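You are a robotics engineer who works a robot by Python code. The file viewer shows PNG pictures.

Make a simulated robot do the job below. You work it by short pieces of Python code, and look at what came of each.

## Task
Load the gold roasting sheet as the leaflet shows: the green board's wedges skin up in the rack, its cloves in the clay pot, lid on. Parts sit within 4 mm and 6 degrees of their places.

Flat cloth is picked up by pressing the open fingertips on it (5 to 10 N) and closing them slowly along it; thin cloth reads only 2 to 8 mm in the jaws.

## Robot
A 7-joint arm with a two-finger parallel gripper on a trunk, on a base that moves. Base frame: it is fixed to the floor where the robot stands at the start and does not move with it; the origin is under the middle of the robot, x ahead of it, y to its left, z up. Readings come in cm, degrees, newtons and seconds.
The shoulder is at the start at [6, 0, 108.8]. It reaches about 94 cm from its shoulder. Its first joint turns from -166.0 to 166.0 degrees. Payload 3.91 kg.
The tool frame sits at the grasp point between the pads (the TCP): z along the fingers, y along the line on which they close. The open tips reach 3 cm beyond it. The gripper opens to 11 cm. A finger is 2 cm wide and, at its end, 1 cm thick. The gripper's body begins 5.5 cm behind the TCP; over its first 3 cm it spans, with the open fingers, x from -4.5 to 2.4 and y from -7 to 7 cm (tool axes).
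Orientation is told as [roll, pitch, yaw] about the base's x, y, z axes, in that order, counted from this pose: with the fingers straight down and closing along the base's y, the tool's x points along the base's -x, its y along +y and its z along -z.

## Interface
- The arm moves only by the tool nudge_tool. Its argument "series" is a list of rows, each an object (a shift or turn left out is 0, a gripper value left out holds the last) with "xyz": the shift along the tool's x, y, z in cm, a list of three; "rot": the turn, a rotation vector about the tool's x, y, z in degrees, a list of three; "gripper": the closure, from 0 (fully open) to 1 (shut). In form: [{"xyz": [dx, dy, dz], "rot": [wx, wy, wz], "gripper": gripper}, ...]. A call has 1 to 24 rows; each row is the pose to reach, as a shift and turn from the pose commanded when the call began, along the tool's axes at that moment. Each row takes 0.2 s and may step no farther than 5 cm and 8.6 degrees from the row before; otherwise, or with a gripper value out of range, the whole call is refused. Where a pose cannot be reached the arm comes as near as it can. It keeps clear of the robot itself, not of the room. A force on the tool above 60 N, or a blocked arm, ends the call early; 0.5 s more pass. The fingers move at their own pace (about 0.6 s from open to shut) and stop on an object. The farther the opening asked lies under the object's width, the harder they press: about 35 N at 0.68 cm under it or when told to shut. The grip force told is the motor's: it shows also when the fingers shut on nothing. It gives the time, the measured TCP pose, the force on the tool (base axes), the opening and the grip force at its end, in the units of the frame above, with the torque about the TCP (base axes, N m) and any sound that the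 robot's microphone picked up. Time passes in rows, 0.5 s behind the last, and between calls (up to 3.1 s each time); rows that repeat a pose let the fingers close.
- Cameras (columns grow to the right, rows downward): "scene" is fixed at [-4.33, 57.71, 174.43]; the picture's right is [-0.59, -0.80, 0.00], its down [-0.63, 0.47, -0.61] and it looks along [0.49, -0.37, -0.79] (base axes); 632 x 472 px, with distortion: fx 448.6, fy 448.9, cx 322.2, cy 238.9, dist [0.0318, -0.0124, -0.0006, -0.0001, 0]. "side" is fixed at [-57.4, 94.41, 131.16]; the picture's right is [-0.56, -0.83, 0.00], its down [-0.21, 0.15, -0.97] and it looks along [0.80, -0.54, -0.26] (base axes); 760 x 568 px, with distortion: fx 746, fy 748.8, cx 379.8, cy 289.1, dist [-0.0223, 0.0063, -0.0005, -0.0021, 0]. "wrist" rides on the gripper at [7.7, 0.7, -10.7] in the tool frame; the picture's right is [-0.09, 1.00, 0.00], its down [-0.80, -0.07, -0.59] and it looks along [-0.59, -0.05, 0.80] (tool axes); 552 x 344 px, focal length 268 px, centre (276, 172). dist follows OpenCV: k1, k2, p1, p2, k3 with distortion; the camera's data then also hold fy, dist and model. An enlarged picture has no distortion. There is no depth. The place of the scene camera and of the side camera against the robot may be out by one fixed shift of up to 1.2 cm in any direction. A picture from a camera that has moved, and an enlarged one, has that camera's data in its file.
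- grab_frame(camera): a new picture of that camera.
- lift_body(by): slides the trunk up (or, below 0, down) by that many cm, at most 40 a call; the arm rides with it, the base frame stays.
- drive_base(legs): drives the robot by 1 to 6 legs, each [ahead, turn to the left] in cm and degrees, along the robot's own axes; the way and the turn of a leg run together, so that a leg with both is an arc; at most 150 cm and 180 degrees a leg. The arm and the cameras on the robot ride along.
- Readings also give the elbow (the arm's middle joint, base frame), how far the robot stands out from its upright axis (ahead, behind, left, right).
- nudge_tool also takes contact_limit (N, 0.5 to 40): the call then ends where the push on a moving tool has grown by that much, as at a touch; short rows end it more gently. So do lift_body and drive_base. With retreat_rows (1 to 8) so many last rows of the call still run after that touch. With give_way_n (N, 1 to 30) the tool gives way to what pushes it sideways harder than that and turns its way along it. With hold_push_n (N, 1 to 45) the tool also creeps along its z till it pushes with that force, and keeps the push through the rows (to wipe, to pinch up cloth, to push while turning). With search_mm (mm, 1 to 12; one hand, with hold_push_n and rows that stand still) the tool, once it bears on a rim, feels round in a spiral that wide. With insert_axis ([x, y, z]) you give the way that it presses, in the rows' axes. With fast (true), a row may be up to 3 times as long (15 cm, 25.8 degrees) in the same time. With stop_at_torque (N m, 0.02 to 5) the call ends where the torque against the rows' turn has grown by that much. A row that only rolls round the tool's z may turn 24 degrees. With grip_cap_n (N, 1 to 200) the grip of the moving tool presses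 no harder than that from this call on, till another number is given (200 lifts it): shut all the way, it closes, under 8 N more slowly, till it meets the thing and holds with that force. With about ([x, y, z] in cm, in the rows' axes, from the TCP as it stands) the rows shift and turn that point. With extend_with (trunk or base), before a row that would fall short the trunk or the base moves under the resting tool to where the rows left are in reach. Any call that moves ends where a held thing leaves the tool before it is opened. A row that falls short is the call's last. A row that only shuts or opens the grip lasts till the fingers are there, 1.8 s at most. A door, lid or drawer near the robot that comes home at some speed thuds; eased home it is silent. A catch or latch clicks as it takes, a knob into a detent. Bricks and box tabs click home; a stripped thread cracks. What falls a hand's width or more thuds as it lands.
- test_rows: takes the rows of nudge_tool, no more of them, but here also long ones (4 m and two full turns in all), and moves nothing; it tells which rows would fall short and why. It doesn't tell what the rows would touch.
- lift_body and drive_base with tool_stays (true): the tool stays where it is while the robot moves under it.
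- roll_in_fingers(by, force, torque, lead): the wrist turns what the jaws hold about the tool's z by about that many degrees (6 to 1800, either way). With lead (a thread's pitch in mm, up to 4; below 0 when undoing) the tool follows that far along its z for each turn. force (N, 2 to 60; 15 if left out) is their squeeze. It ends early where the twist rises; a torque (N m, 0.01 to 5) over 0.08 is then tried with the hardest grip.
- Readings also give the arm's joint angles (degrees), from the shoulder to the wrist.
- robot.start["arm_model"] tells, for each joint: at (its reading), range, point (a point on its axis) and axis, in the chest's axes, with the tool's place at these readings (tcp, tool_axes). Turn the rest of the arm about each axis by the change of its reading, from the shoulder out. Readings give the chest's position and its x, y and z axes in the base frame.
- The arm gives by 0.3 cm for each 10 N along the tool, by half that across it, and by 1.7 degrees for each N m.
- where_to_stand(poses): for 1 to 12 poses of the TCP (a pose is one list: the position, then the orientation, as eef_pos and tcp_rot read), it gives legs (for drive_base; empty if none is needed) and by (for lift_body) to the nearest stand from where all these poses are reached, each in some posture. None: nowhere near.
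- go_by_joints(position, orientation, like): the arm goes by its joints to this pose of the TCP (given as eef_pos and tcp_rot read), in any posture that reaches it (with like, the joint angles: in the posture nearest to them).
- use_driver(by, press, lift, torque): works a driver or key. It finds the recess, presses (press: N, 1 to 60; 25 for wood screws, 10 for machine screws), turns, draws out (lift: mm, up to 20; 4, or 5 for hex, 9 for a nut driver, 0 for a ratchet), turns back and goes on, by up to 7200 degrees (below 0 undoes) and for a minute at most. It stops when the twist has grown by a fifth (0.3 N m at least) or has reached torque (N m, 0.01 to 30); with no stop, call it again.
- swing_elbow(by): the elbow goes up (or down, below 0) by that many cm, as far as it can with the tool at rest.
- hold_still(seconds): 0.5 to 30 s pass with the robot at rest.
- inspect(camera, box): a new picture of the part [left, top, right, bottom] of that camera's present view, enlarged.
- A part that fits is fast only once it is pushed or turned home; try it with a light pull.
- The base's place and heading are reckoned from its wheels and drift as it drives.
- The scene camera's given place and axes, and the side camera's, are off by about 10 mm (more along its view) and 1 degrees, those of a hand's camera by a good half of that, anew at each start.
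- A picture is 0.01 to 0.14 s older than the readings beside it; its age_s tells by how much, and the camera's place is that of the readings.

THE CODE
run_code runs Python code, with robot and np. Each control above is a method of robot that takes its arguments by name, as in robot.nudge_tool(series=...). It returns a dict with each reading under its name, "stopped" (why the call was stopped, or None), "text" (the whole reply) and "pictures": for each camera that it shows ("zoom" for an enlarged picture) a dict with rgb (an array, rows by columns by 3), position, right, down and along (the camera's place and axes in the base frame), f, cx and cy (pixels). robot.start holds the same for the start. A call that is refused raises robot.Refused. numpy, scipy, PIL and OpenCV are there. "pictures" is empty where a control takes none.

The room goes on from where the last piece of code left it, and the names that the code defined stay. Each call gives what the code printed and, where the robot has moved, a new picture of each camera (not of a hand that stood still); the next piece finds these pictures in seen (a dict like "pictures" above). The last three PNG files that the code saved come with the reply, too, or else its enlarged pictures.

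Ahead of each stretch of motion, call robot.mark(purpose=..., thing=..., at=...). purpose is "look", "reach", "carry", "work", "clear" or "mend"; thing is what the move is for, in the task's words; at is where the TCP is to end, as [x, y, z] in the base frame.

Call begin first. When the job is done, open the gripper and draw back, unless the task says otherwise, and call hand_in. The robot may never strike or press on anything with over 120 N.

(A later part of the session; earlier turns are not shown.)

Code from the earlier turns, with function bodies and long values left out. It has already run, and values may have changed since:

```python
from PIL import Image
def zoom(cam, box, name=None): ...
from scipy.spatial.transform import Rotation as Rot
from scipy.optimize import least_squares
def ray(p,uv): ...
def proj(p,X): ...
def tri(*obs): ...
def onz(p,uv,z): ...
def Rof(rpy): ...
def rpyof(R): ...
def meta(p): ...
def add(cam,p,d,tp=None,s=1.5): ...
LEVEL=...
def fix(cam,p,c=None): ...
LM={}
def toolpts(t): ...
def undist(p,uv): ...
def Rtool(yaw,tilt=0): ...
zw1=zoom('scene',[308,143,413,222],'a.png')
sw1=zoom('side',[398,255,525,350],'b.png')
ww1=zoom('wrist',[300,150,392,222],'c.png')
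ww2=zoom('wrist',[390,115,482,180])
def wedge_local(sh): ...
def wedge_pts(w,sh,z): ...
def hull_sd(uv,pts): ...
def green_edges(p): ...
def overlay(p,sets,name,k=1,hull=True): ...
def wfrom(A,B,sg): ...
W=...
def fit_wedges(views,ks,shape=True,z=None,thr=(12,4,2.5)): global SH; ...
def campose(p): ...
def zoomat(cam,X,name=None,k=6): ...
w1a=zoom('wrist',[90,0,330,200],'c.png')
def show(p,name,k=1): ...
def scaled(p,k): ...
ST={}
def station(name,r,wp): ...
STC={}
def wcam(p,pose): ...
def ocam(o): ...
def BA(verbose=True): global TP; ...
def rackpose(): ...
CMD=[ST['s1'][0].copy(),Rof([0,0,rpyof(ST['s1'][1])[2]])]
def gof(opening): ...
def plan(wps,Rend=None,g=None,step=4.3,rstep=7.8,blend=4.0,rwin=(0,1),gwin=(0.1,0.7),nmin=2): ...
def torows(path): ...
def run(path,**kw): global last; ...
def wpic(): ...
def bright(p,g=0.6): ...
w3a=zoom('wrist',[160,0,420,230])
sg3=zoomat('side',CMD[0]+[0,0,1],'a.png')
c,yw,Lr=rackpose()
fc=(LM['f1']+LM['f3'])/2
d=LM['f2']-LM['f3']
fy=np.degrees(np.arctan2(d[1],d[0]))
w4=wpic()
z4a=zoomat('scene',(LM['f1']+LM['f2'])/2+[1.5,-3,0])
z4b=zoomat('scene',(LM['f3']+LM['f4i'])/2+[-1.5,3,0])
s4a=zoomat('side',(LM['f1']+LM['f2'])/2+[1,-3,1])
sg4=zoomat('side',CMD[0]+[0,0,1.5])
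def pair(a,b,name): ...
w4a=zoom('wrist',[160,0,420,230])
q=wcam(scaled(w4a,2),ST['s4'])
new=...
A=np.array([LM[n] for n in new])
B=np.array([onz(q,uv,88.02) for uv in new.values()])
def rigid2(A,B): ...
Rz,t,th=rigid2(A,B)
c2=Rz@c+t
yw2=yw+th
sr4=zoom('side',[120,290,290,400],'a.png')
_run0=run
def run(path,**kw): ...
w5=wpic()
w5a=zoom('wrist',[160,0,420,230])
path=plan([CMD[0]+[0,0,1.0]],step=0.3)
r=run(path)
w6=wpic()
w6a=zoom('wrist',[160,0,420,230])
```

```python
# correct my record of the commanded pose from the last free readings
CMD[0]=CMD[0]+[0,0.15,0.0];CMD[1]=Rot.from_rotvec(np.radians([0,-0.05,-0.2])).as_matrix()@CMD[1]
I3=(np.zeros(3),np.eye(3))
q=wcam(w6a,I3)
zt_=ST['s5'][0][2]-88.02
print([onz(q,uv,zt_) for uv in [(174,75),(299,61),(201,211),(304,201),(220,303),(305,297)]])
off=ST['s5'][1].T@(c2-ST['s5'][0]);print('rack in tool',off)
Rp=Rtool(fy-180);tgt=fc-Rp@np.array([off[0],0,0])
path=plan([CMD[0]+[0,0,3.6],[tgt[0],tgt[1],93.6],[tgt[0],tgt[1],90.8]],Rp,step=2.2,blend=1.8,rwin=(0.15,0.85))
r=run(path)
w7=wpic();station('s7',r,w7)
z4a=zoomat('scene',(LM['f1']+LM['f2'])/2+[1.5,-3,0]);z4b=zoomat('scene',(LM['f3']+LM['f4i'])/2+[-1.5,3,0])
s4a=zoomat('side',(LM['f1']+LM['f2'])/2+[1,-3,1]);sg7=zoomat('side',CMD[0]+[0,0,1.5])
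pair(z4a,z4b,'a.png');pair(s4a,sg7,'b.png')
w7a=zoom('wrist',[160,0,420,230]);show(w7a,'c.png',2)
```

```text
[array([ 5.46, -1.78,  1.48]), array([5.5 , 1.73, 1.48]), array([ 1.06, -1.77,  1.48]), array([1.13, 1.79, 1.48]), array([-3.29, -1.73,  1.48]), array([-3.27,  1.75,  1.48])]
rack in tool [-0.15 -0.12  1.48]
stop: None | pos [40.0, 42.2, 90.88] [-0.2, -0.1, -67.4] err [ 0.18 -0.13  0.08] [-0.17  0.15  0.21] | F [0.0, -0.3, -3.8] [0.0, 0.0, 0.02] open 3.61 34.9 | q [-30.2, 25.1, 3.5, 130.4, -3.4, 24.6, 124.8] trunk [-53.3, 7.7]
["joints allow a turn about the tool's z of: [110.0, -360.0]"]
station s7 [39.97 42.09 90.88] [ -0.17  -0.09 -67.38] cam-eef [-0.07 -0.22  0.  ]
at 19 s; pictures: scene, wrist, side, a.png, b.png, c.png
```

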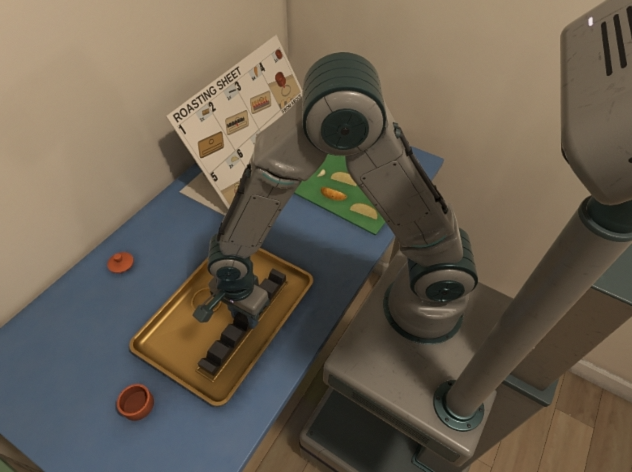

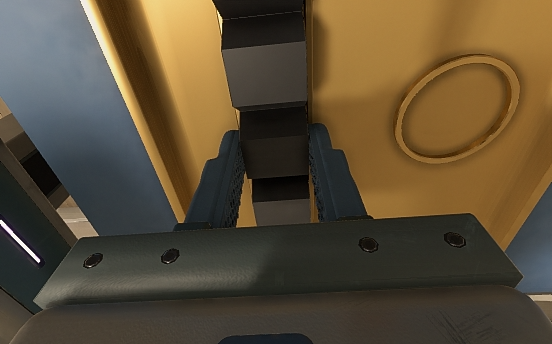

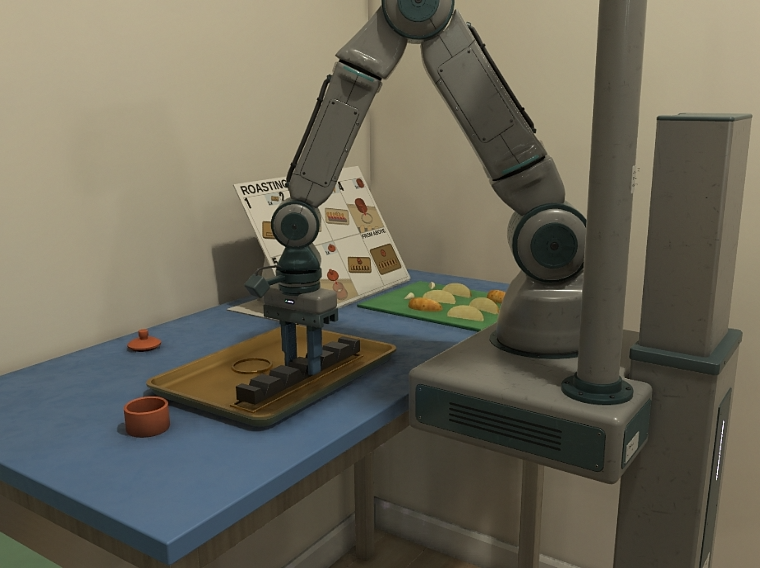

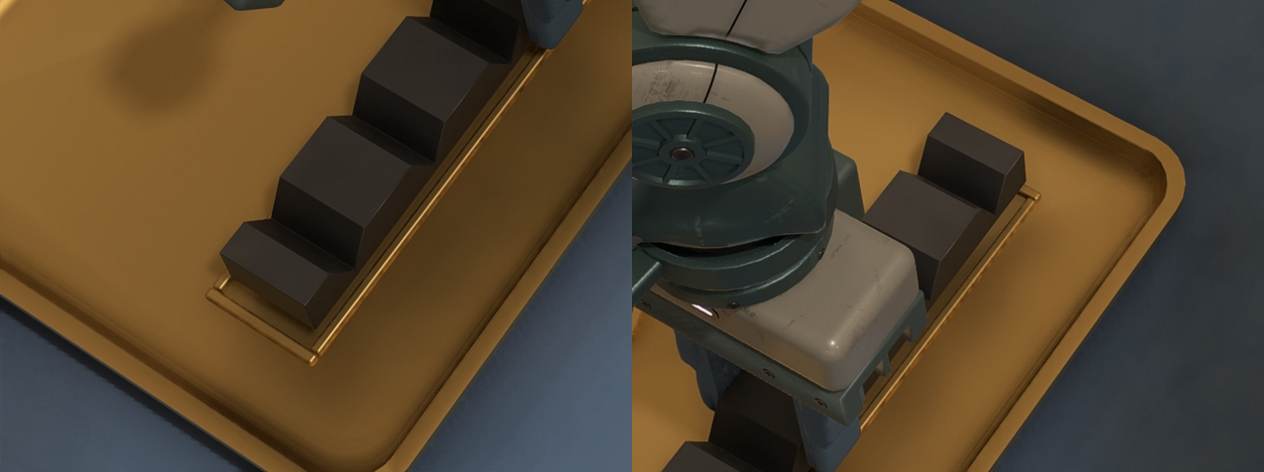

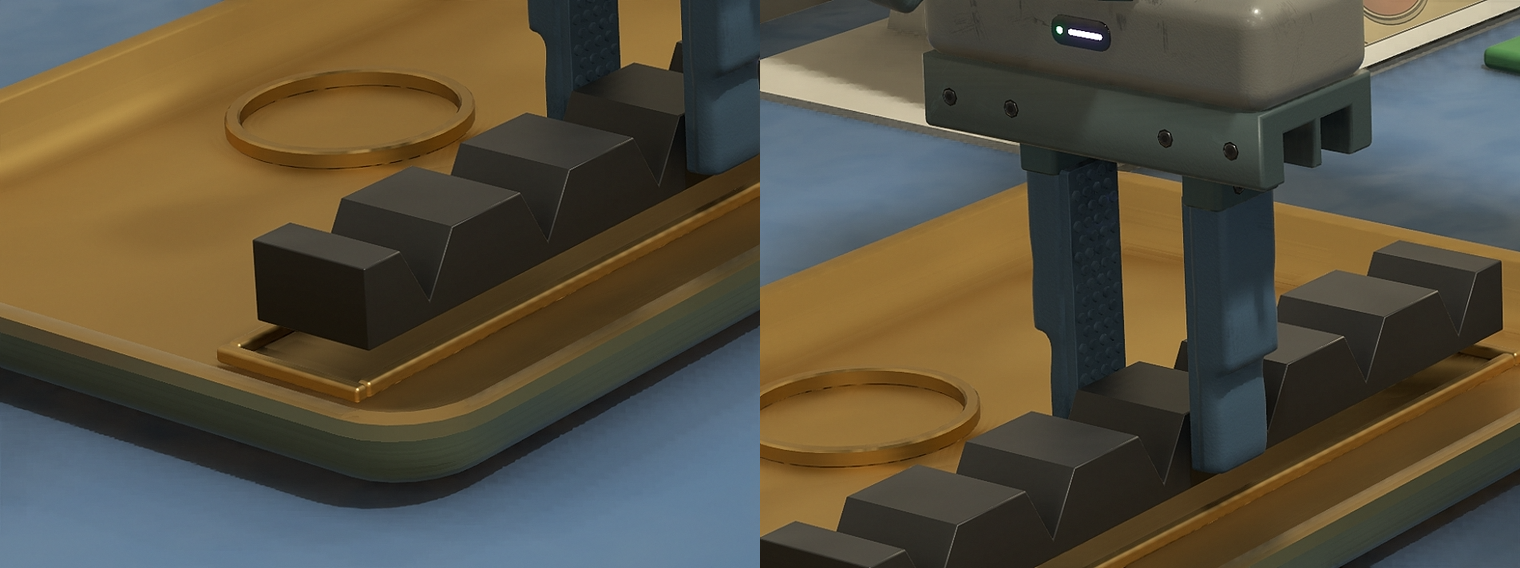

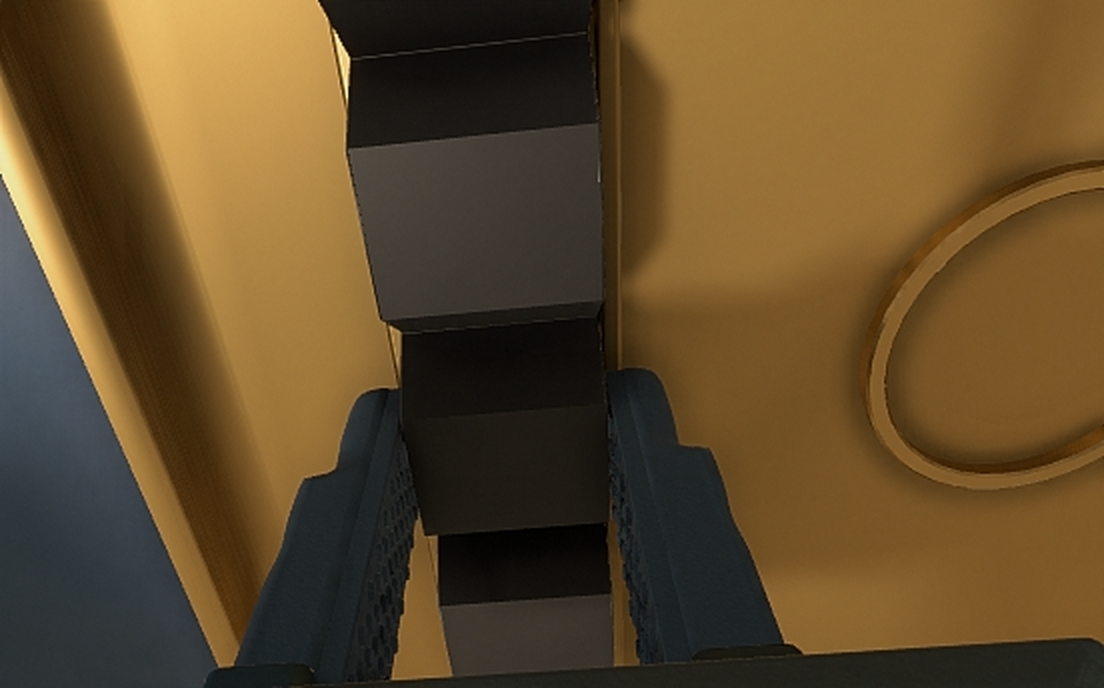

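```python
add('side',sg7,{'t:s1':(949-760,97),'t:s2':(1010-760,108),'t:s3':(1164-760,138),'t:s4':(1230-760,151)},'s7')
add('scene',z4b,{'t:s3':(769-632,373),'t:s4':(820-632,403)},'s7')
add('scene',z4a,{'h0f':(219,252),'h0n':(306,305),'hb':(315,330),'h2n':(362,228),'h2f':(279,178),'h4n':(443,121),'h4f':(362,74),'f1':(205,294),'f2':(314,363)})
add('side',s4a,{'h0f':(253,239),'h0n':(364,269),'hb':(368,350),'h2n':(453,226),'h2f':(342,198),'h4n':(570,169),'h4f':(461,143),'f1':(217,349),'f2':(357,389)})
add('scene',z4b,{'h13f':(946-632,112),'h13n':(1023-632,152),'f3':(1041-632,194)});add('side',sg7,{'h13f':(1401-760,240),'h13n':(1501-760,260)})
add('wrist',scaled(w7a,2),{'h4n':(348,149),'h4f':(598,124)},'s7',2)
BA(['f1','f2','f3','f4i','ring','h0f','h0n','h13f','h13n','hb','h4n','h4f'])
fc=(LM['f1']+LM['f3'])/2;d=LM['f2']-LM['f3'];fy=np.degrees(np.arctan2(d[1],d[0]));print(fc,fy)
fv=np.array([np.cos(np.radians(fy)),np.sin(np.radians(fy)),0]);fu=np.array([fv[1],-fv[0],0]);FM=np.stack([fu,fv,[0,0,1]])
for n in ['f1','f2','f3','f4i','h0f','h0n','hb','h13f','h13n','h2n','h2f','h4n','h4f']: print(n,FM@(LM[n]-fc))
```

```text
rms 0.8029823677854893 {'scene': array([ 0.44,  0.1 , -0.53, -0.14,  1.32, -0.44]), 'side': array([ 1.11,  0.91,  0.68,  0.14, -0.29,  0.45]), 'wrist': array([-0.04, -0.11,  0.04, -0.08, -0.04,  0.07])} [ 2.26 -6.37  2.51  4.58  0.96  2.97] 
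sd [0.15 0.18 0.14 0.1  0.08 0.06 0.18 0.17 0.18 0.07 0.08 0.05 0.02 0.04 0.05 0.09 0.08 0.08]
{'s0': array([-0.13,  0.06, -0.  , -0.02,  0.01, -0.02]), 's1': array([ 0.01,  0.05, -0.02,  0.04, -0.  , -0.06]), 's2': array([-0.03, -0.02,  0.07, -0.01,  0.03,  0.04]), 's3': array([ 0.04, -0.01, -0.02,  0.01, -0.01,  0.  ]), 's7': array([-0.01, -0.01, -0.01, -0.01,  0.01,  0.01])}
f1 [36.8  55.65 86.7 ] [0.07 0.05 0.06]
f2 [32.63 53.89 86.71] [0.07 0.06 0.06]
f3 [42.98 28.76 86.69] [0.05 0.05 0.06]
f4i [46.67 30.74 86.7 ] [0.05 0.06 0.06]
h0f [36.55 54.67 89.38] [0.08 0.06 0.08]
h0n [33.29 53.28 89.38] [0.08 0.06 0.08]
h13f [46.69 30.48 89.38] [0.09 0.07 0.08]
h13n [43.43 29.15 89.41] [0.09 0.07 0.08]
h4f [39.43 47.78 89.37] [0.05 0.05 0.07]
h4n [36.2  46.42 89.39] [0.05 0.05 0.07]
hb [33.25 53.32 87.36] [0.08 0.06 0.08]
ring [49.6  46.27 86.77] [0.12 0.07 0.1 ]
[39.89 42.21 86.69] 112.39970848653186
f1 [ 2.26 13.61  0.  ]
f2 [-2.26 13.57  0.01]
f3 [ -2.26 -13.61  -0.  ]
f4i [  1.89 -13.19   0.  ]
h0f [ 1.65 12.8   2.69]
h0n [-1.89 12.75  2.69]
hb [-1.91 12.81  0.66]
h13f [  1.81 -13.43   2.69]
h13n [ -1.7  -13.42   2.72]
h2n [-1.89  9.7   2.73]
h2f [1.61 9.77 2.72]
h4n [-1.81  5.3   2.7 ]
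h4f [1.69 5.33 2.67]
at 19 s; pictures: none, as the robot has not moved
```

```python
Pn=CMD[0]+0.31*fv+0.03*fu;Rn=Rot.from_rotvec([0,0,np.radians(-0.38)]).as_matrix()@CMD[1]
robot.mark(purpose='carry',thing='rack',at=[float(Pn[0]),float(Pn[1]),89.85])
path=[(Pn+[0,0,-dz],Rn,None) for dz in (0.15,0.35,0.6,0.8,1.0,1.15)]
r=run(path,contact_limit=7)
w8=wpic();station('s8',r,w8)
z4a=zoomat('scene',(LM['f1']+LM['f2'])/2+[1.5,-3,0]);z4b=zoomat('scene',(LM['f3']+LM['f4i'])/2+[-1.5,3,0])
s4a=zoomat('side',(LM['f1']+LM['f2'])/2+[1,-3,1]);sg8=zoomat('side',CMD[0]+[0,-3,0])
pair(z4a,z4b,'a.png');pair(s4a,sg8,'b.png')
```

```text
stop: stopped in row 6: the force on the tool changed by as much as was asked; the commanded pose now lies on the row's line, as far along as the tool got | pos [39.88, 42.51, 89.92] [-0.1, -0.1, -67.9] err [ 0.15 -0.11  0.27] [-0.13  0.06  0.09] | F [-0.1, -0.4, -3.5] [0.13, 0.05, 0.02] open 3.61 35.1 | q [-31.1, 26.7, 3.0, 130.1, -3.4, 23.4, 125.7] trunk [-53.4, 7.6]
["joints allow a turn about the tool's z of: [110.0, -360.0]", "stopped in row 6: the force on the tool changed by as much as was asked; the commanded pose now lies on the row's line, as far along as the tool got"]
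station s8 [39.79 42.48 89.89] [ -0.1   -0.07 -67.88] cam-eef [-0.18 -0.06 -0.05]
at 22 s; pictures: scene, wrist, side, a.png, b.png
```

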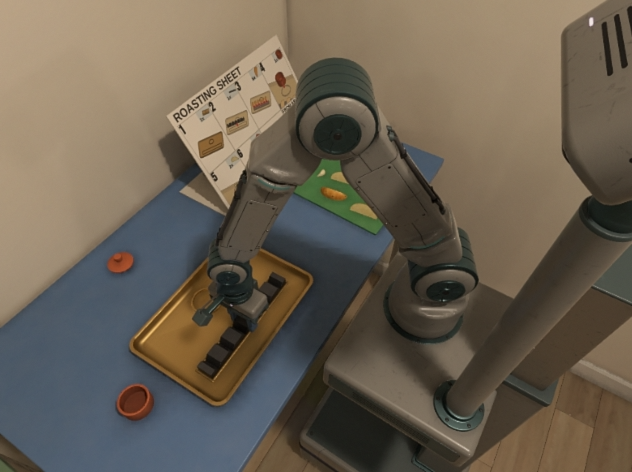

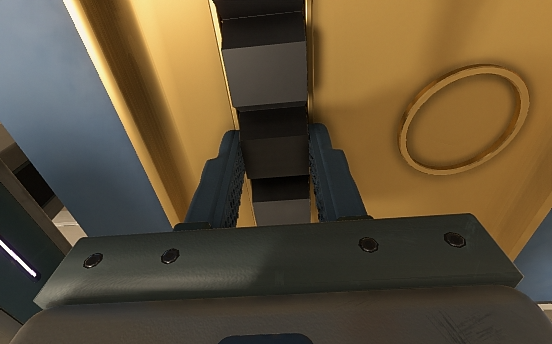

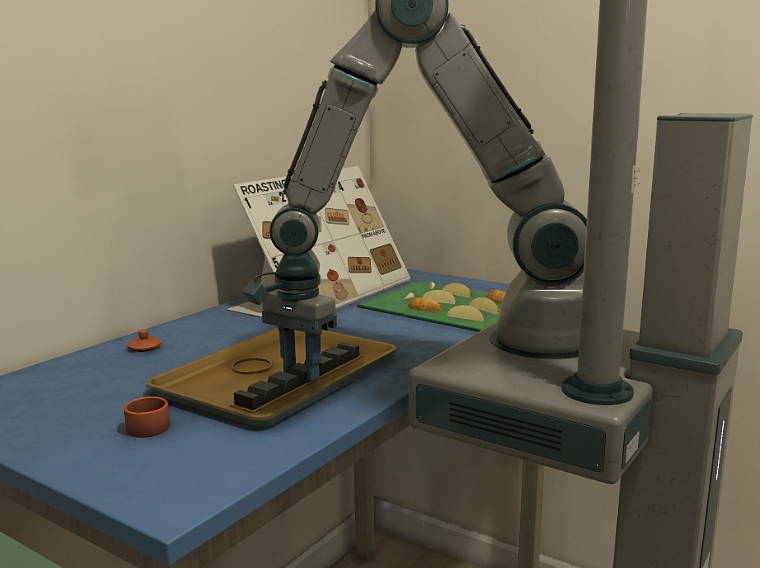

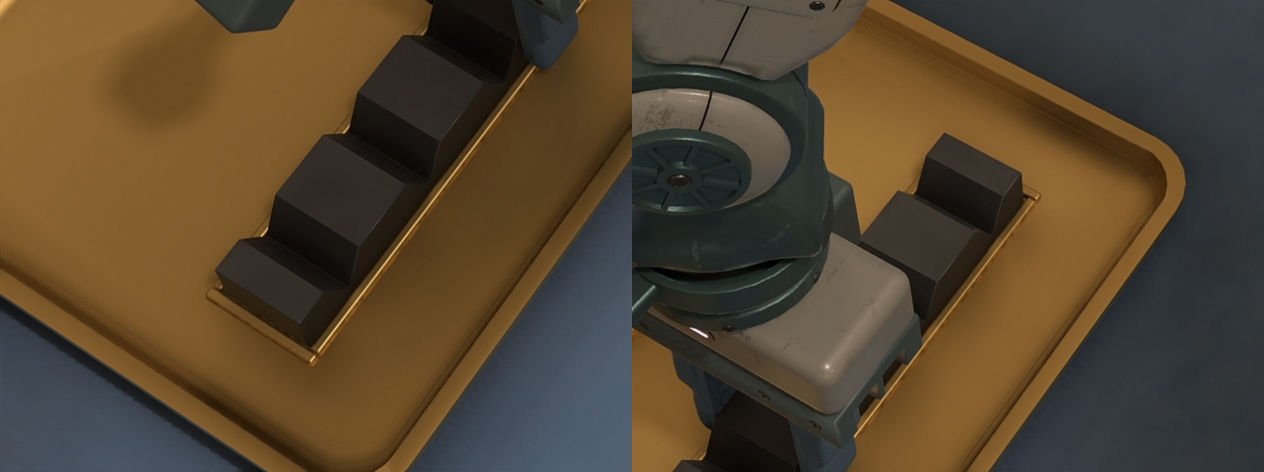

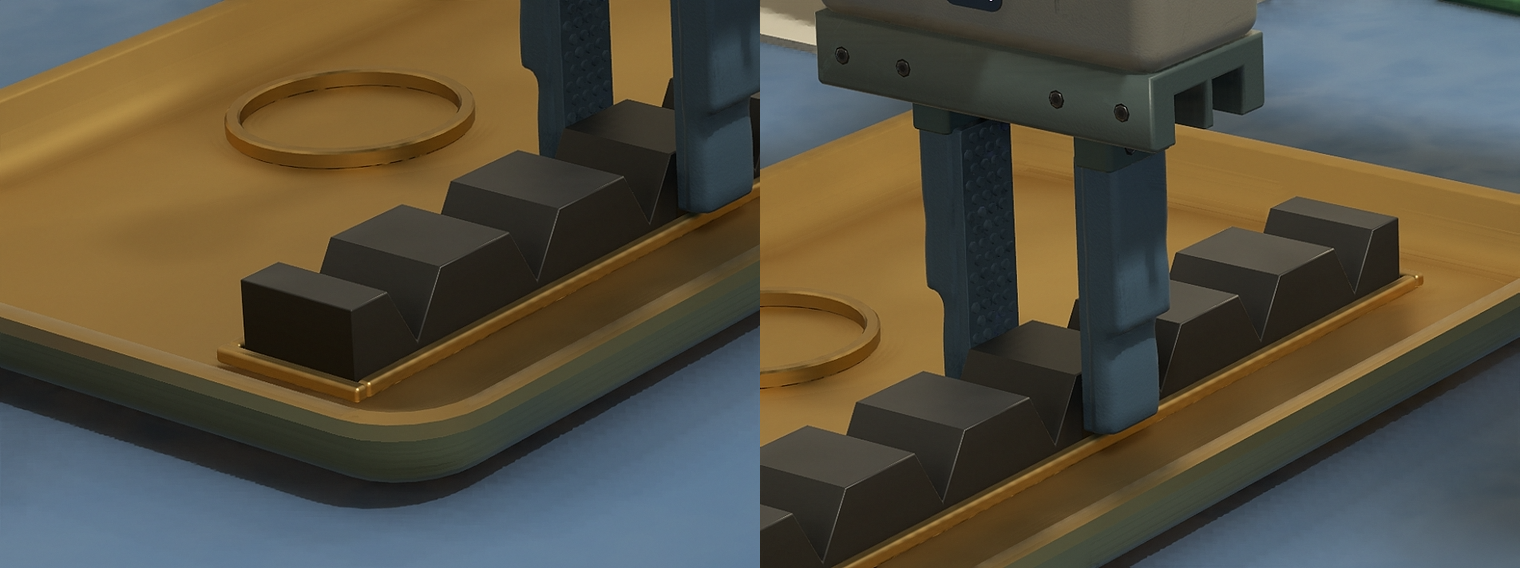

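```python
CMD[0]=np.array([39.82,42.48,89.88])
views=[fix('scene',zw1),fix('side',sw1),wcam(ww1,STC['s0']),wcam(ww2,STC['s0']),wcam(w1a,STC['s1'])]
ZB=86.79
for k in W: W[k][1]+=0.2
w,sh,zz=fit_wedges(views,[1,2,3,4,5,6])
for k in w: print(k,np.array(w[k]))
print(sh,zz);W.update(w);SH=sh.copy();ZB=zz
print([LM[n][2] for n in LEVEL['board']])
EZ=np.array([0,0,1.])
def pickpose(k,sc=0.5,zc=0.05):
    x,y,yaw,sg=W[k];a=np.array([np.cos(np.radians(yaw)),np.sin(np.radians(yaw)),0]);s=sg*np.array([-a[1],a[0],0])
    Rt=Rtool(yaw-90,-30*sg);be=np.radians(60)
    tip=np.array([x,y,ZB])+sc*s+zc*EZ+0.96*(-np.sin(be)*s+np.cos(be)*EZ)
    Pt=tip-2.98*Rt[:,2]
    return Pt,Rt,Rt.T@(np.array([x,y,ZB])-Pt)
PITCH=26.26/6;ZG=86.40+0.37
def groove(i): return np.array([*(fc+fv*(i-2.5)*PITCH)[:2],ZG])
def placepose(k,i,e,up=0.2):
    Rt=Rtool(fy-180,30*W[k][3]);return groove(i)+up*EZ-Rt@e,Rt
ORDER=[(5,1),(6,0),(1,2),(2,3),(3,4),(4,5)]
seq=[]
for k,i in ORDER:
    Pk,Rk,e=pickpose(k);Pp,Rp=placepose(k,i,e);print(k,Pk,rpyof(Rk),e,Pp,rpyof(Rp))
    seq+=[(Pk+6*EZ,Rk,None),(Pk,Rk,None),(Pp+6*EZ,Rp,None),(Pp,Rp,None)]
t=robot.test_rows(series=torows(seq));print(t)
```

```text
rms 0.6650820491622431 4414
1 [48.63  1.62 27.17 -1.  ]
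2 [50.93 -4.97  5.19 -1.  ]
3 [60.77 -1.51 31.37 -1.  ]
4 [63.06 -8.09 13.4  -1.  ]
5 [59.28  2.73 29.29  1.  ]
6 [ 54.   -13.86  10.2    1.  ]
[ 7.45  2.79  0.97 59.92] 86.76801355593486
[np.float64(86.79381428467806), np.float64(86.79535419085587), np.float64(86.79455120235056), np.float64(86.79513128707457), np.float64(86.79559388550145)]
5 [58.72  3.74 89.88] [  0.   -30.   -60.71] [0.55 0.   3.27] [43.2  34.18 89.53] [  0.   30.  -67.6]
6 [ 53.8  -12.72  89.88] [  0.  -30.  -79.8] [ 0.55 -0.    3.27] [44.87 30.14 89.53] [  0.   30.  -67.6]
1 [49.16  0.59 89.88] [  0.    30.   -62.83] [-0.55 -0.    3.27] [39.92 42.14 89.53] [  0.  -30.  -67.6]
2 [51.04 -6.12 89.88] [ -0.    30.   -84.81] [-0.55  0.    3.27] [38.25 46.18 89.53] [  0.  -30.  -67.6]
3 [61.38 -2.5  89.88] [  0.    30.   -58.63] [-0.55  0.    3.27] [36.59 50.23 89.53] [  0.  -30.  -67.6]
4 [63.33 -9.21 89.88] [  0.   30.  -76.6] [-0.55  0.    3.27] [34.92 54.28 89.53] [  0.  -30.  -67.6]
Traceback (most recent call last):
  File "code27", line 26, in <module>
    t=robot.test_rows(series=torows(seq));print(t)
Refused: row 17 goes too far
at 22 s; pictures: scene, wrist, side
```

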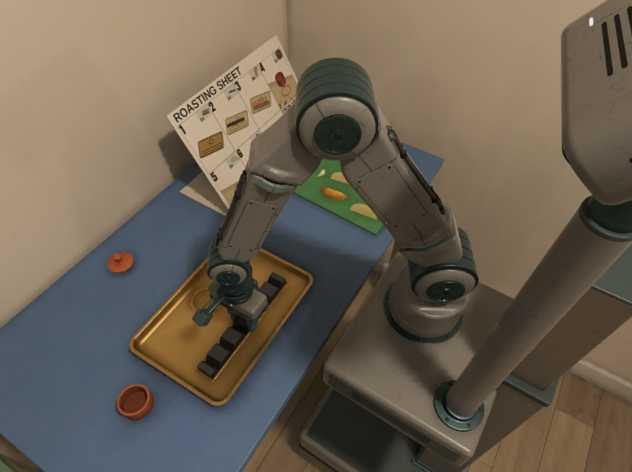

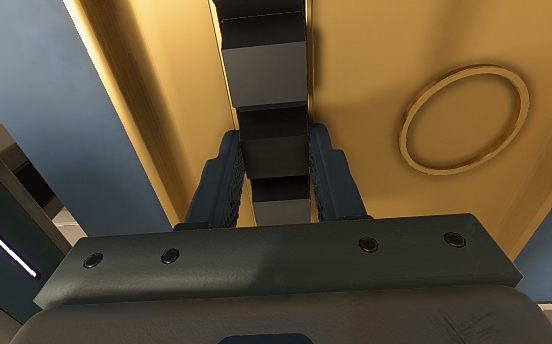

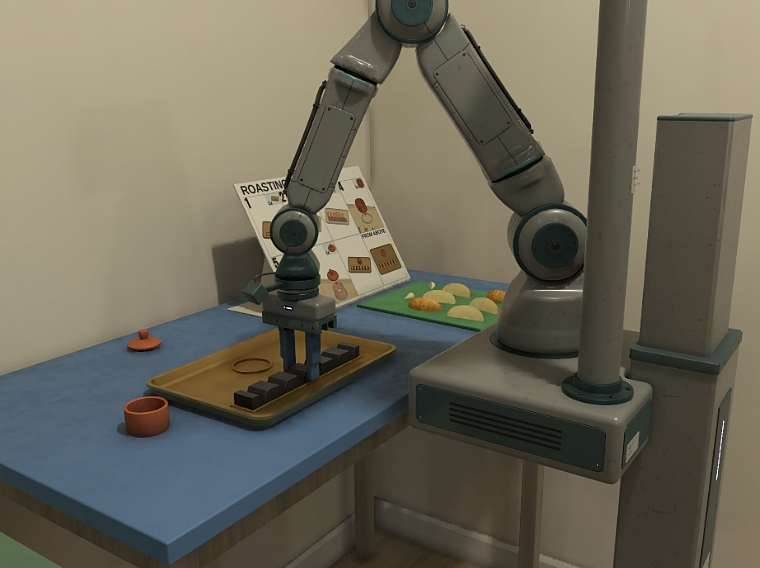

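```python
print(robot.test_rows(series=torows(seq[:12]))['text']);print(robot.test_rows(series=torows(seq[12:]))['text'])
AM=robot.start['arm_model'];CH=(np.array(last['chest position']),np.array(last['chest axes']).T)
def fk(q,pts=False):
    Rm=np.eye(3);t=np.zeros(3);out=[]
    for qi,a0,p,ax in zip(q,AM['at'],AM['point'],AM['axis']):
        out.append(CH[0]+CH[1]@(Rm@p+t))
        Ri=Rot.from_rotvec(np.array(ax)/np.linalg.norm(ax)*np.radians(qi-a0)).as_matrix();p=np.array(p)
        t=Rm@(p-Ri@p)+t;Rm=Rm@Ri
    X=CH[0]+CH[1]@(Rm@AM['tcp']+t);Rt=CH[1]@Rm@np.array(AM['tool_axes']).T
    return (X,Rt,np.array(out)) if pts else (X,Rt)
def ik(Pt,Rt,q0,j3=3):
    def res(q):
        X,Rx=fk(q);return np.r_[X-Pt,np.degrees(Rot.from_matrix(Rx@Rt.T).as_rotvec()),0.01*(q[2]-j3),1e-4*(q-q0)]
    return least_squares(res,q0).x
qn=np.array(last['joint angles']);print(fk(qn)[0])
for Pt,Rt,_ in seq[1::2]: print(ik(Pt,Rt,qn))
```

```text
every row is in reach
would fall short: row 3 (row 3: joint 4 at its end (1 is at the shoulder); short by 33.7 cm and 39.0 degrees; another posture of the arm reaches the last pose; with extend_with the robot looks for a place from which the rows are in reach)
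[39.95 42.47 89.96]
[ 22.05  29.51   2.99 133.94 -87.55  27.66 145.37]
[ -0.43  27.64   3.   140.73  71.06  30.41  23.45]
[ 46.51  30.36   2.99 131.76 -89.74  26.13 142.03]
[  7.44  27.75   3.   140.41  63.76  32.04  22.97]
[ 53.02  33.55   3.   123.82  18.96  49.85  17.74]
[-42.47  36.06   3.   118.88 -30.1   51.07 158.16]
[ 63.04  35.89   3.   118.25  25.03  50.65  25.14]
[-46.45  38.69   3.   112.69 -26.67  54.98 158.16]
[48.38 44.95  3.   97.64 15.63 63.85 23.47]
[-49.95  41.68   3.   105.81 -23.84  59.18 158.22]
[55.95 48.2   3.   90.5  19.99 65.16 31.63]
[-53.04  45.07   3.    98.17 -21.5   63.69 158.29]
at 22 s; pictures: scene, wrist, side
```

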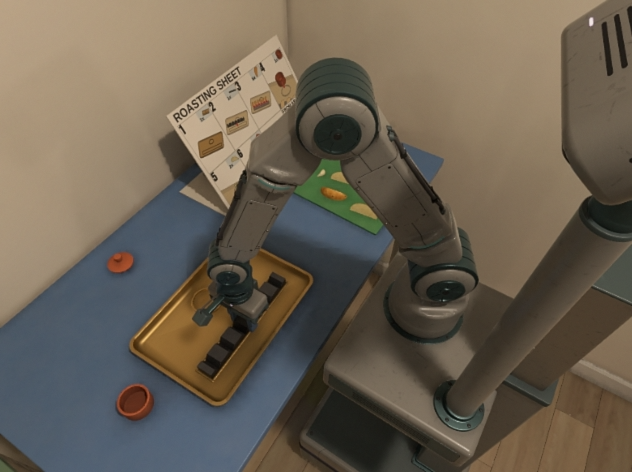

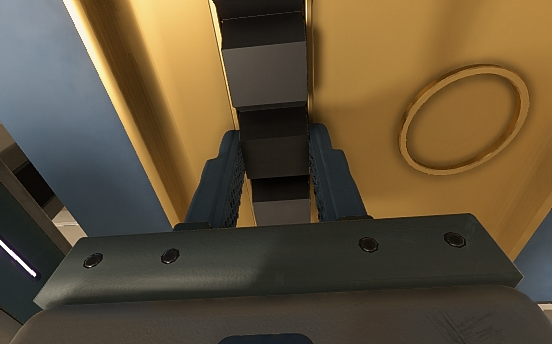

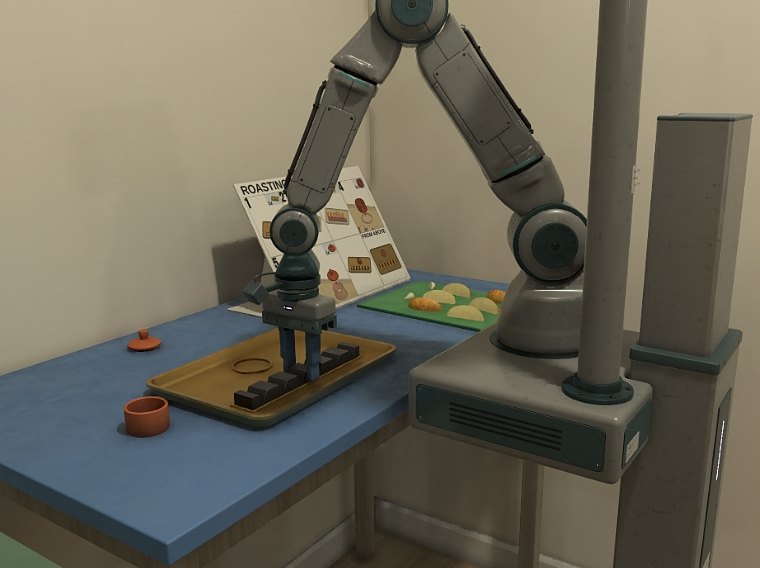

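```python
qq=wcam(scaled(w7a,2),STC['s7'])
print('rim',[FM@(onz(qq,uv,z)-fc) for uv,z in [((100,395),88.3),((100,300),88.3),((215,300),86.4)]])
SHO=np.array([18.1,11.8])
def arc(A,B,z0,z1,rmin=39,n=7):
    a=np.array(A[:2])-SHO;b=np.array(B[:2])-SHO;ra,rb=np.linalg.norm(a),np.linalg.norm(b)
    m=(a+b)/2;rm=np.linalg.norm(m);ctl=m/rm*(rm+2*max(0,rmin-rm))
    return [[*(SHO+(1-t)**2*a+2*t*(1-t)*ctl+t*t*b),z0+(z1-z0)*t] for t in np.linspace(0,1,n)]
def check(path):
    t=robot.test_rows(series=torows(path))['text'];q=np.array(last['joint angles']);Q=[q]
    for Pt,Rt,_ in path: Q.append(ik(Pt,Rt,Q[-1],q[2]))
    Q=np.array(Q);print(len(path),t,'| max joint step',np.abs(np.diff(Q,axis=0)).max(0),'j4max',Q[:,3].max(),'j6min',Q[:,5].min(),'j7max',Q[:,6].max())
    return t.startswith('every')
def fl(X): return [float(a) for a in X]
Pk,Rk,e5=pickpose(5)
robot.mark(purpose='clear',thing='rack',at=fl(CMD[0]+3.5*EZ))
path=[(CMD[0].copy(),CMD[1].copy(),gof(5.5))]+plan([CMD[0]+3.5*EZ],step=2.5)
r=run(path)
robot.mark(purpose='reach',thing='wedge',at=fl(Pk))
path=plan(arc(CMD[0],Pk,95,97)[1:]+[Pk+2.0*EZ],Rk,gof(8.9),rwin=(0.05,0.9),blend=3)
if check(path):
    r=run(path)
    w9=wpic();station('s9',r,w9);w9a=zoom('wrist',[146,0,426,200]);show(w9a,'c.png',2)
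    z9=zoomat('scene',Pk-2*EZ,'a.png');s9=zoomat('side',Pk,'b.png')
```

```text
rim [array([-7.46,  1.32,  1.61]), array([-6.75,  3.09,  1.61]), array([-5.58,  2.24, -0.29])]
stop: None | pos [39.86, 42.38, 93.42] [-0.1, 0.0, -67.9] err [ 0.04 -0.1   0.04] [-0.04  0.09  0.09] | F [-0.5, -0.2, -1.4] [0.0, 0.0, 0.0] open 5.46 0.0 | q [-30.8, 21.7, 3.4, 129.8, -2.5, 28.7, 124.9] trunk [-53.4, 7.6]
["joints allow a turn about the tool's z of: [110.0, -360.0]"]
14 every row is in reach | max joint step [ 4.96  4.4   0.    1.49 10.09  2.47  9.37] j4max 133.96146247783764 j6min 28.025778623205913 j7max 138.55215935096038
stop: None | pos [58.93, 3.61, 91.99] [0.0, -29.6, -60.4] err [ 0.21 -0.13  0.11] [0.35 0.2  0.31] | F [0.3, -0.6, 0.0] [0.02, 0.0, 0.02] open 8.86 0.1 | q [-12.4, 31.6, -36.9, 133.4, -51.5, 10.2, 113.6] trunk [-53.4, 7.6]
["joints allow a turn about the tool's z of: [180.0, -310.0]"]
station s9 [58.91  3.56 91.96] [ -0.01 -29.68 -60.42] cam-eef [-0.04 -0.09 -0.07]
at 26 s; pictures: scene, wrist, side, c.png, a.png, b.png
```

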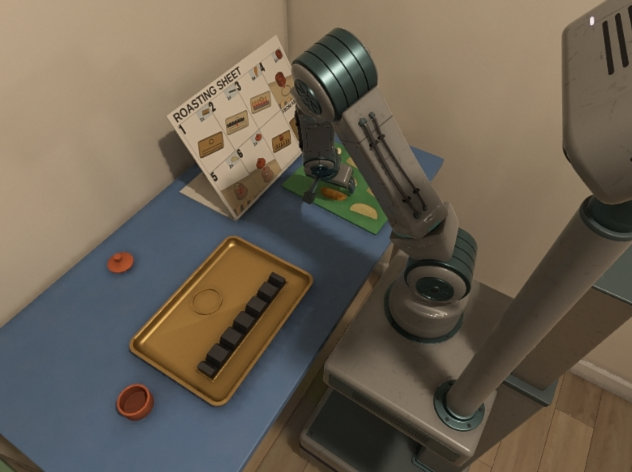

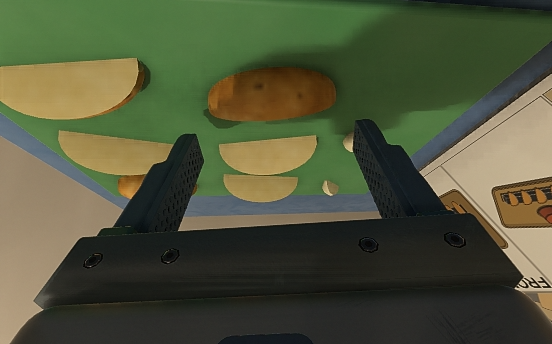

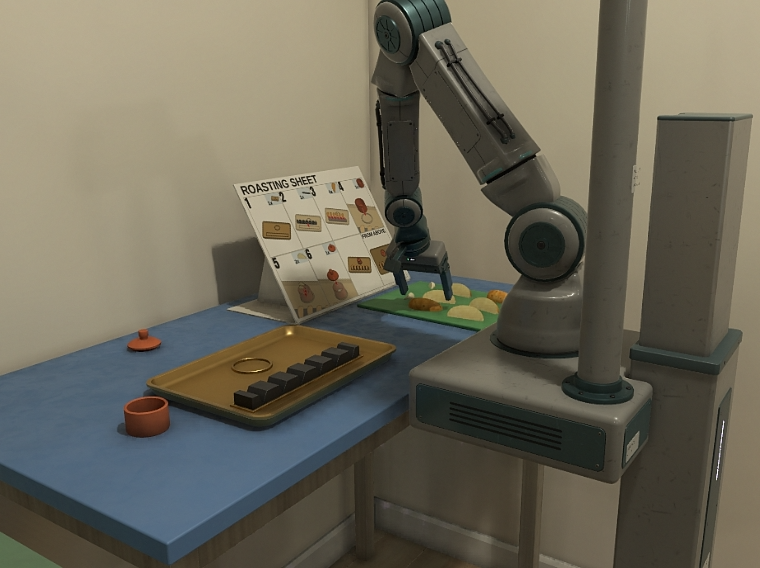

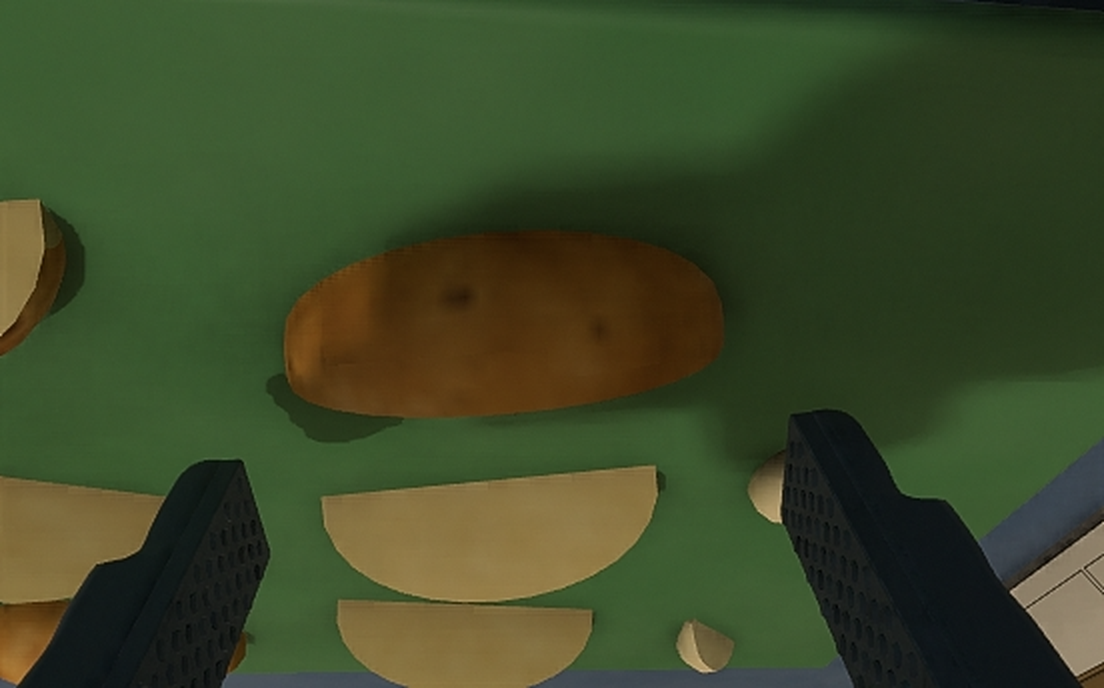

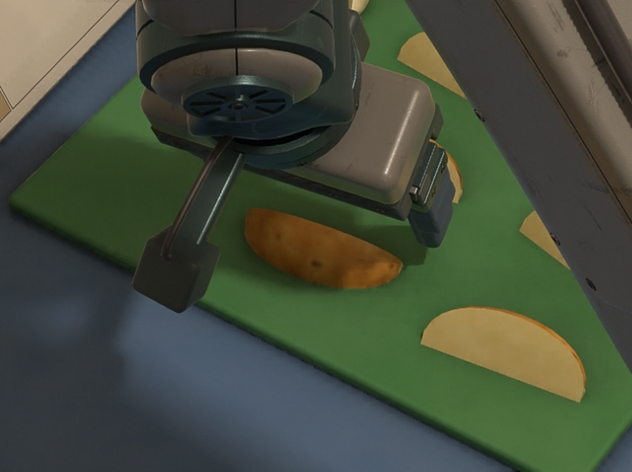

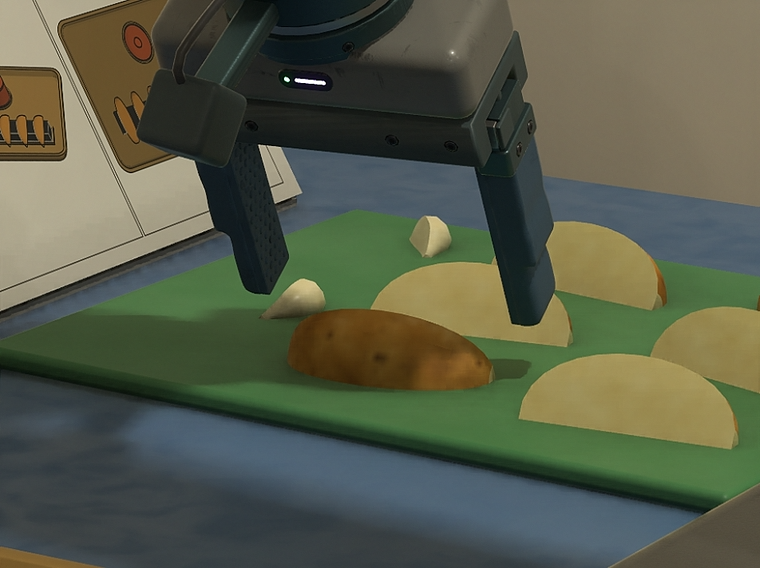

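```python
add('side',s9,{'t:s2':(251,125),'t:s3':(392,140),'t:s4':(451,146)},'s9')
add('wrist',scaled(w9a,2),{'w1a':(40,199),'w3b':(321,497),'w3a':(656,465),'w4b':(338,600),'w4a':(593,610),'c2t':(693,620)},'s9',2)
add('scene',zw1,{'w3a':(137,211),'w4a':(230,112),'c2t':(183,77),'w2a':(352,283)});add('side',sw1,{'c2t':(198,204)})
add('wrist',scaled(w1a,2),{'w3a':(620,472),'w2a':(514,185)},'s1',2)
LEVEL['board']+=['w3a','w4a','w2a']
BA(['w1a','w3a','w3b','w4a','w4b','c2t','ct','f1','f3'])
def baseviews(): return [fix('scene',zw1),fix('side',sw1),wcam(ww1,STC['s0']),wcam(ww2,STC['s0']),wcam(w1a,STC['s1']),wcam(w9a,STC['s9'])]
views=baseviews()
w,sh,zz=fit_wedges(views,[1,2,3,4,5,6])
for k in w: print(k,np.array(w[k]))
print(sh,zz);W.update(w);SH=sh.copy();ZB=np.mean([LM[n][2] for n in LEVEL['board']]);print(ZB)
overlay(views[-1],[wedge_pts(w[k],sh,zz) for k in w],'a.png',2)
print(pickpose(5),CMD[0],STC['s9'][0],rpyof(STC['s9'][1]))
```

```text
rms 0.8140749037471022 {'scene': array([ 0.53,  0.14, -0.63, -0.11,  1.28, -0.44]), 'side': array([ 1.19,  0.91,  0.55,  0.15, -0.32,  0.45]), 'wrist': array([-0.04, -0.11, -0.  , -0.12, -0.06,  0.04])} [ 2.27 -6.4   2.52  4.58  0.96  2.95] 
sd [0.14 0.17 0.13 0.09 0.07 0.06 0.16 0.16 0.16 0.06 0.07 0.05 0.02 0.04 0.05 0.08 0.07 0.07]
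{'s0': array([-0.13, -0.  ,  0.01, -0.02,  0.01, -0.01]), 's1': array([ 0.01,  0.02,  0.  ,  0.03, -0.01, -0.04]), 's2': array([-0.02, -0.02,  0.07, -0.  ,  0.02,  0.04]), 's3': array([ 0.04, -0.02, -0.03,  0.01, -0.01,  0.  ]), 's7': array([-0.03, -0.03, -0.02, -0.01,  0.  ,  0.01]), 's9': array([ 0.  ,  0.06, -0.02, -0.01,  0.01, -0.03])}
c2t [70.12 -7.04 86.78] [0.14 0.14 0.1 ]
ct [66.82  2.95 86.82] [0.1  0.08 0.09]
f1 [36.77 55.65 86.71] [0.07 0.05 0.06]
f3 [42.98 28.74 86.7 ] [0.05 0.05 0.06]
w1a [52.    3.22 86.8 ] [0.04 0.05 0.06]
w3a [64.03  0.34 86.8 ] [0.06 0.06 0.06]
w3b [57.64 -3.55 86.8 ] [0.05 0.07 0.06]
w4a [66.77 -7.35 86.8 ] [0.09 0.1  0.06]
w4b [59.49 -9.06 86.8 ] [0.06 0.08 0.06]
rms 0.6899737027053823 5190
1 [48.65  1.57 27.08 -1.  ]
2 [50.95 -5.02  5.13 -1.  ]
3 [60.8  -1.57 31.31 -1.  ]
4 [63.1  -8.14 13.42 -1.  ]
5 [59.35  2.67 29.35  1.  ]
6 [ 54.03 -13.92  10.21   1.  ]
[ 7.46  2.79  0.98 59.86] 86.78062583187632
86.8026832425823
(array([58.78,  3.68, 89.91]), array([[-0.42,  0.87,  0.25],
       [ 0.75,  0.49, -0.44],
       [-0.5 ,  0.  , -0.87]]), array([0.55, 0.  , 3.27])) [58.72  3.74 91.88] [58.91  3.62 91.94] [ -0.03 -29.69 -60.45]
at 26 s; pictures: a.png
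```

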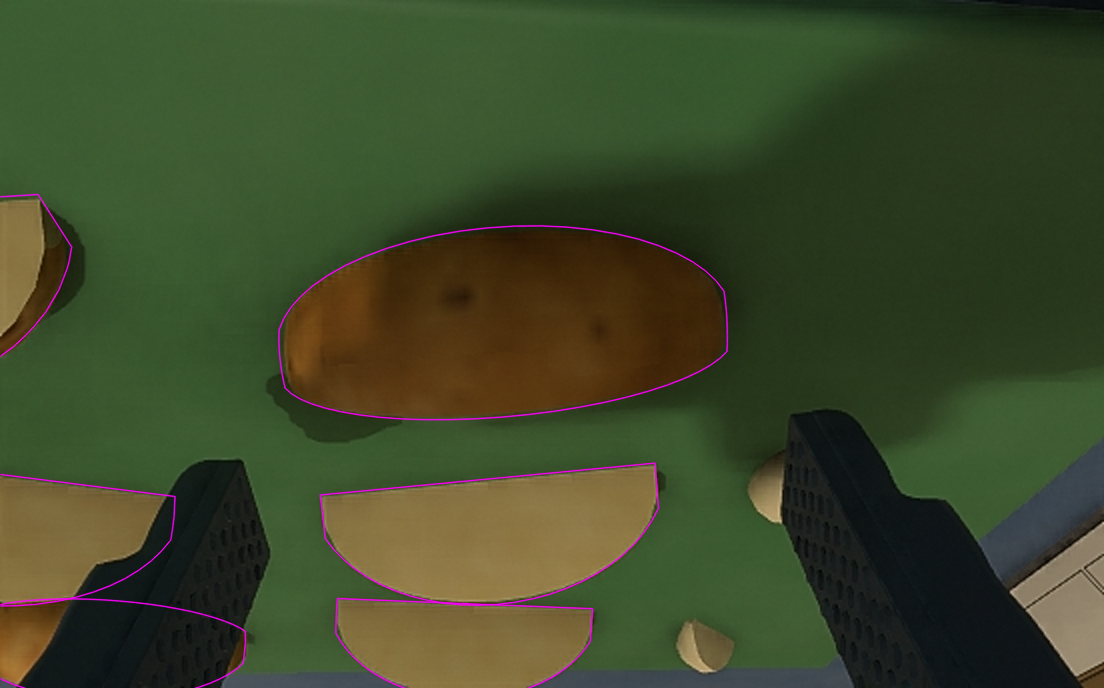

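```python
def sync(pose,k=1.0):
    CMD[0]=CMD[0]+k*(pose[0]-CMD[0]);CMD[1]=Rot.from_rotvec(k*Rot.from_matrix(pose[1]@CMD[1].T).as_rotvec()).as_matrix()@CMD[1]
sync(STC['s9'])
Pk,Rk,e5=pickpose(5)
robot.mark(purpose='reach',thing='wedge',at=fl(Pk))
path=[(Pk+dz*EZ,Rk,gof(8.5)) for dz in (1.5,1.0,0.55,0.25,0.1,0.0,-0.1,-0.2)]
r=run(path,contact_limit=3)
w10=wpic();station('s10',r,w10);w10a=zoom('wrist',[146,20,426,220]);show(bright(w10a,.7),'c.png',2)
s10=zoomat('side',Pk-1*EZ,'b.png')
```

```text
stop: stopped in row 7: the force on the tool changed by as much as was asked; the commanded pose now lies on the row's line, as far along as the tool got | pos [58.75, 3.9, 89.9] [0.2, -30.1, -60.6] err [-0.03  0.22  0.19] [-0.   -0.2   0.15] | F [0.5, -0.3, 0.0] [0.0, 0.05, 0.02] open 8.47 0.0 | q [-16.4, 37.1, -41.1, 133.9, -51.7, 4.9, 116.9] trunk [-53.4, 7.6]
["joints allow a turn about the tool's z of: [180.0, -310.0]", "stopped in row 7: the force on the tool changed by as much as was asked; the commanded pose now lies on the row's line, as far along as the tool got"]
station s10 [58.64  3.79 89.89] [  0.16 -30.15 -60.55] cam-eef [-0.22 -0.21 -0.03]
at 28 s; pictures: scene, wrist, side, c.png, b.png
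```

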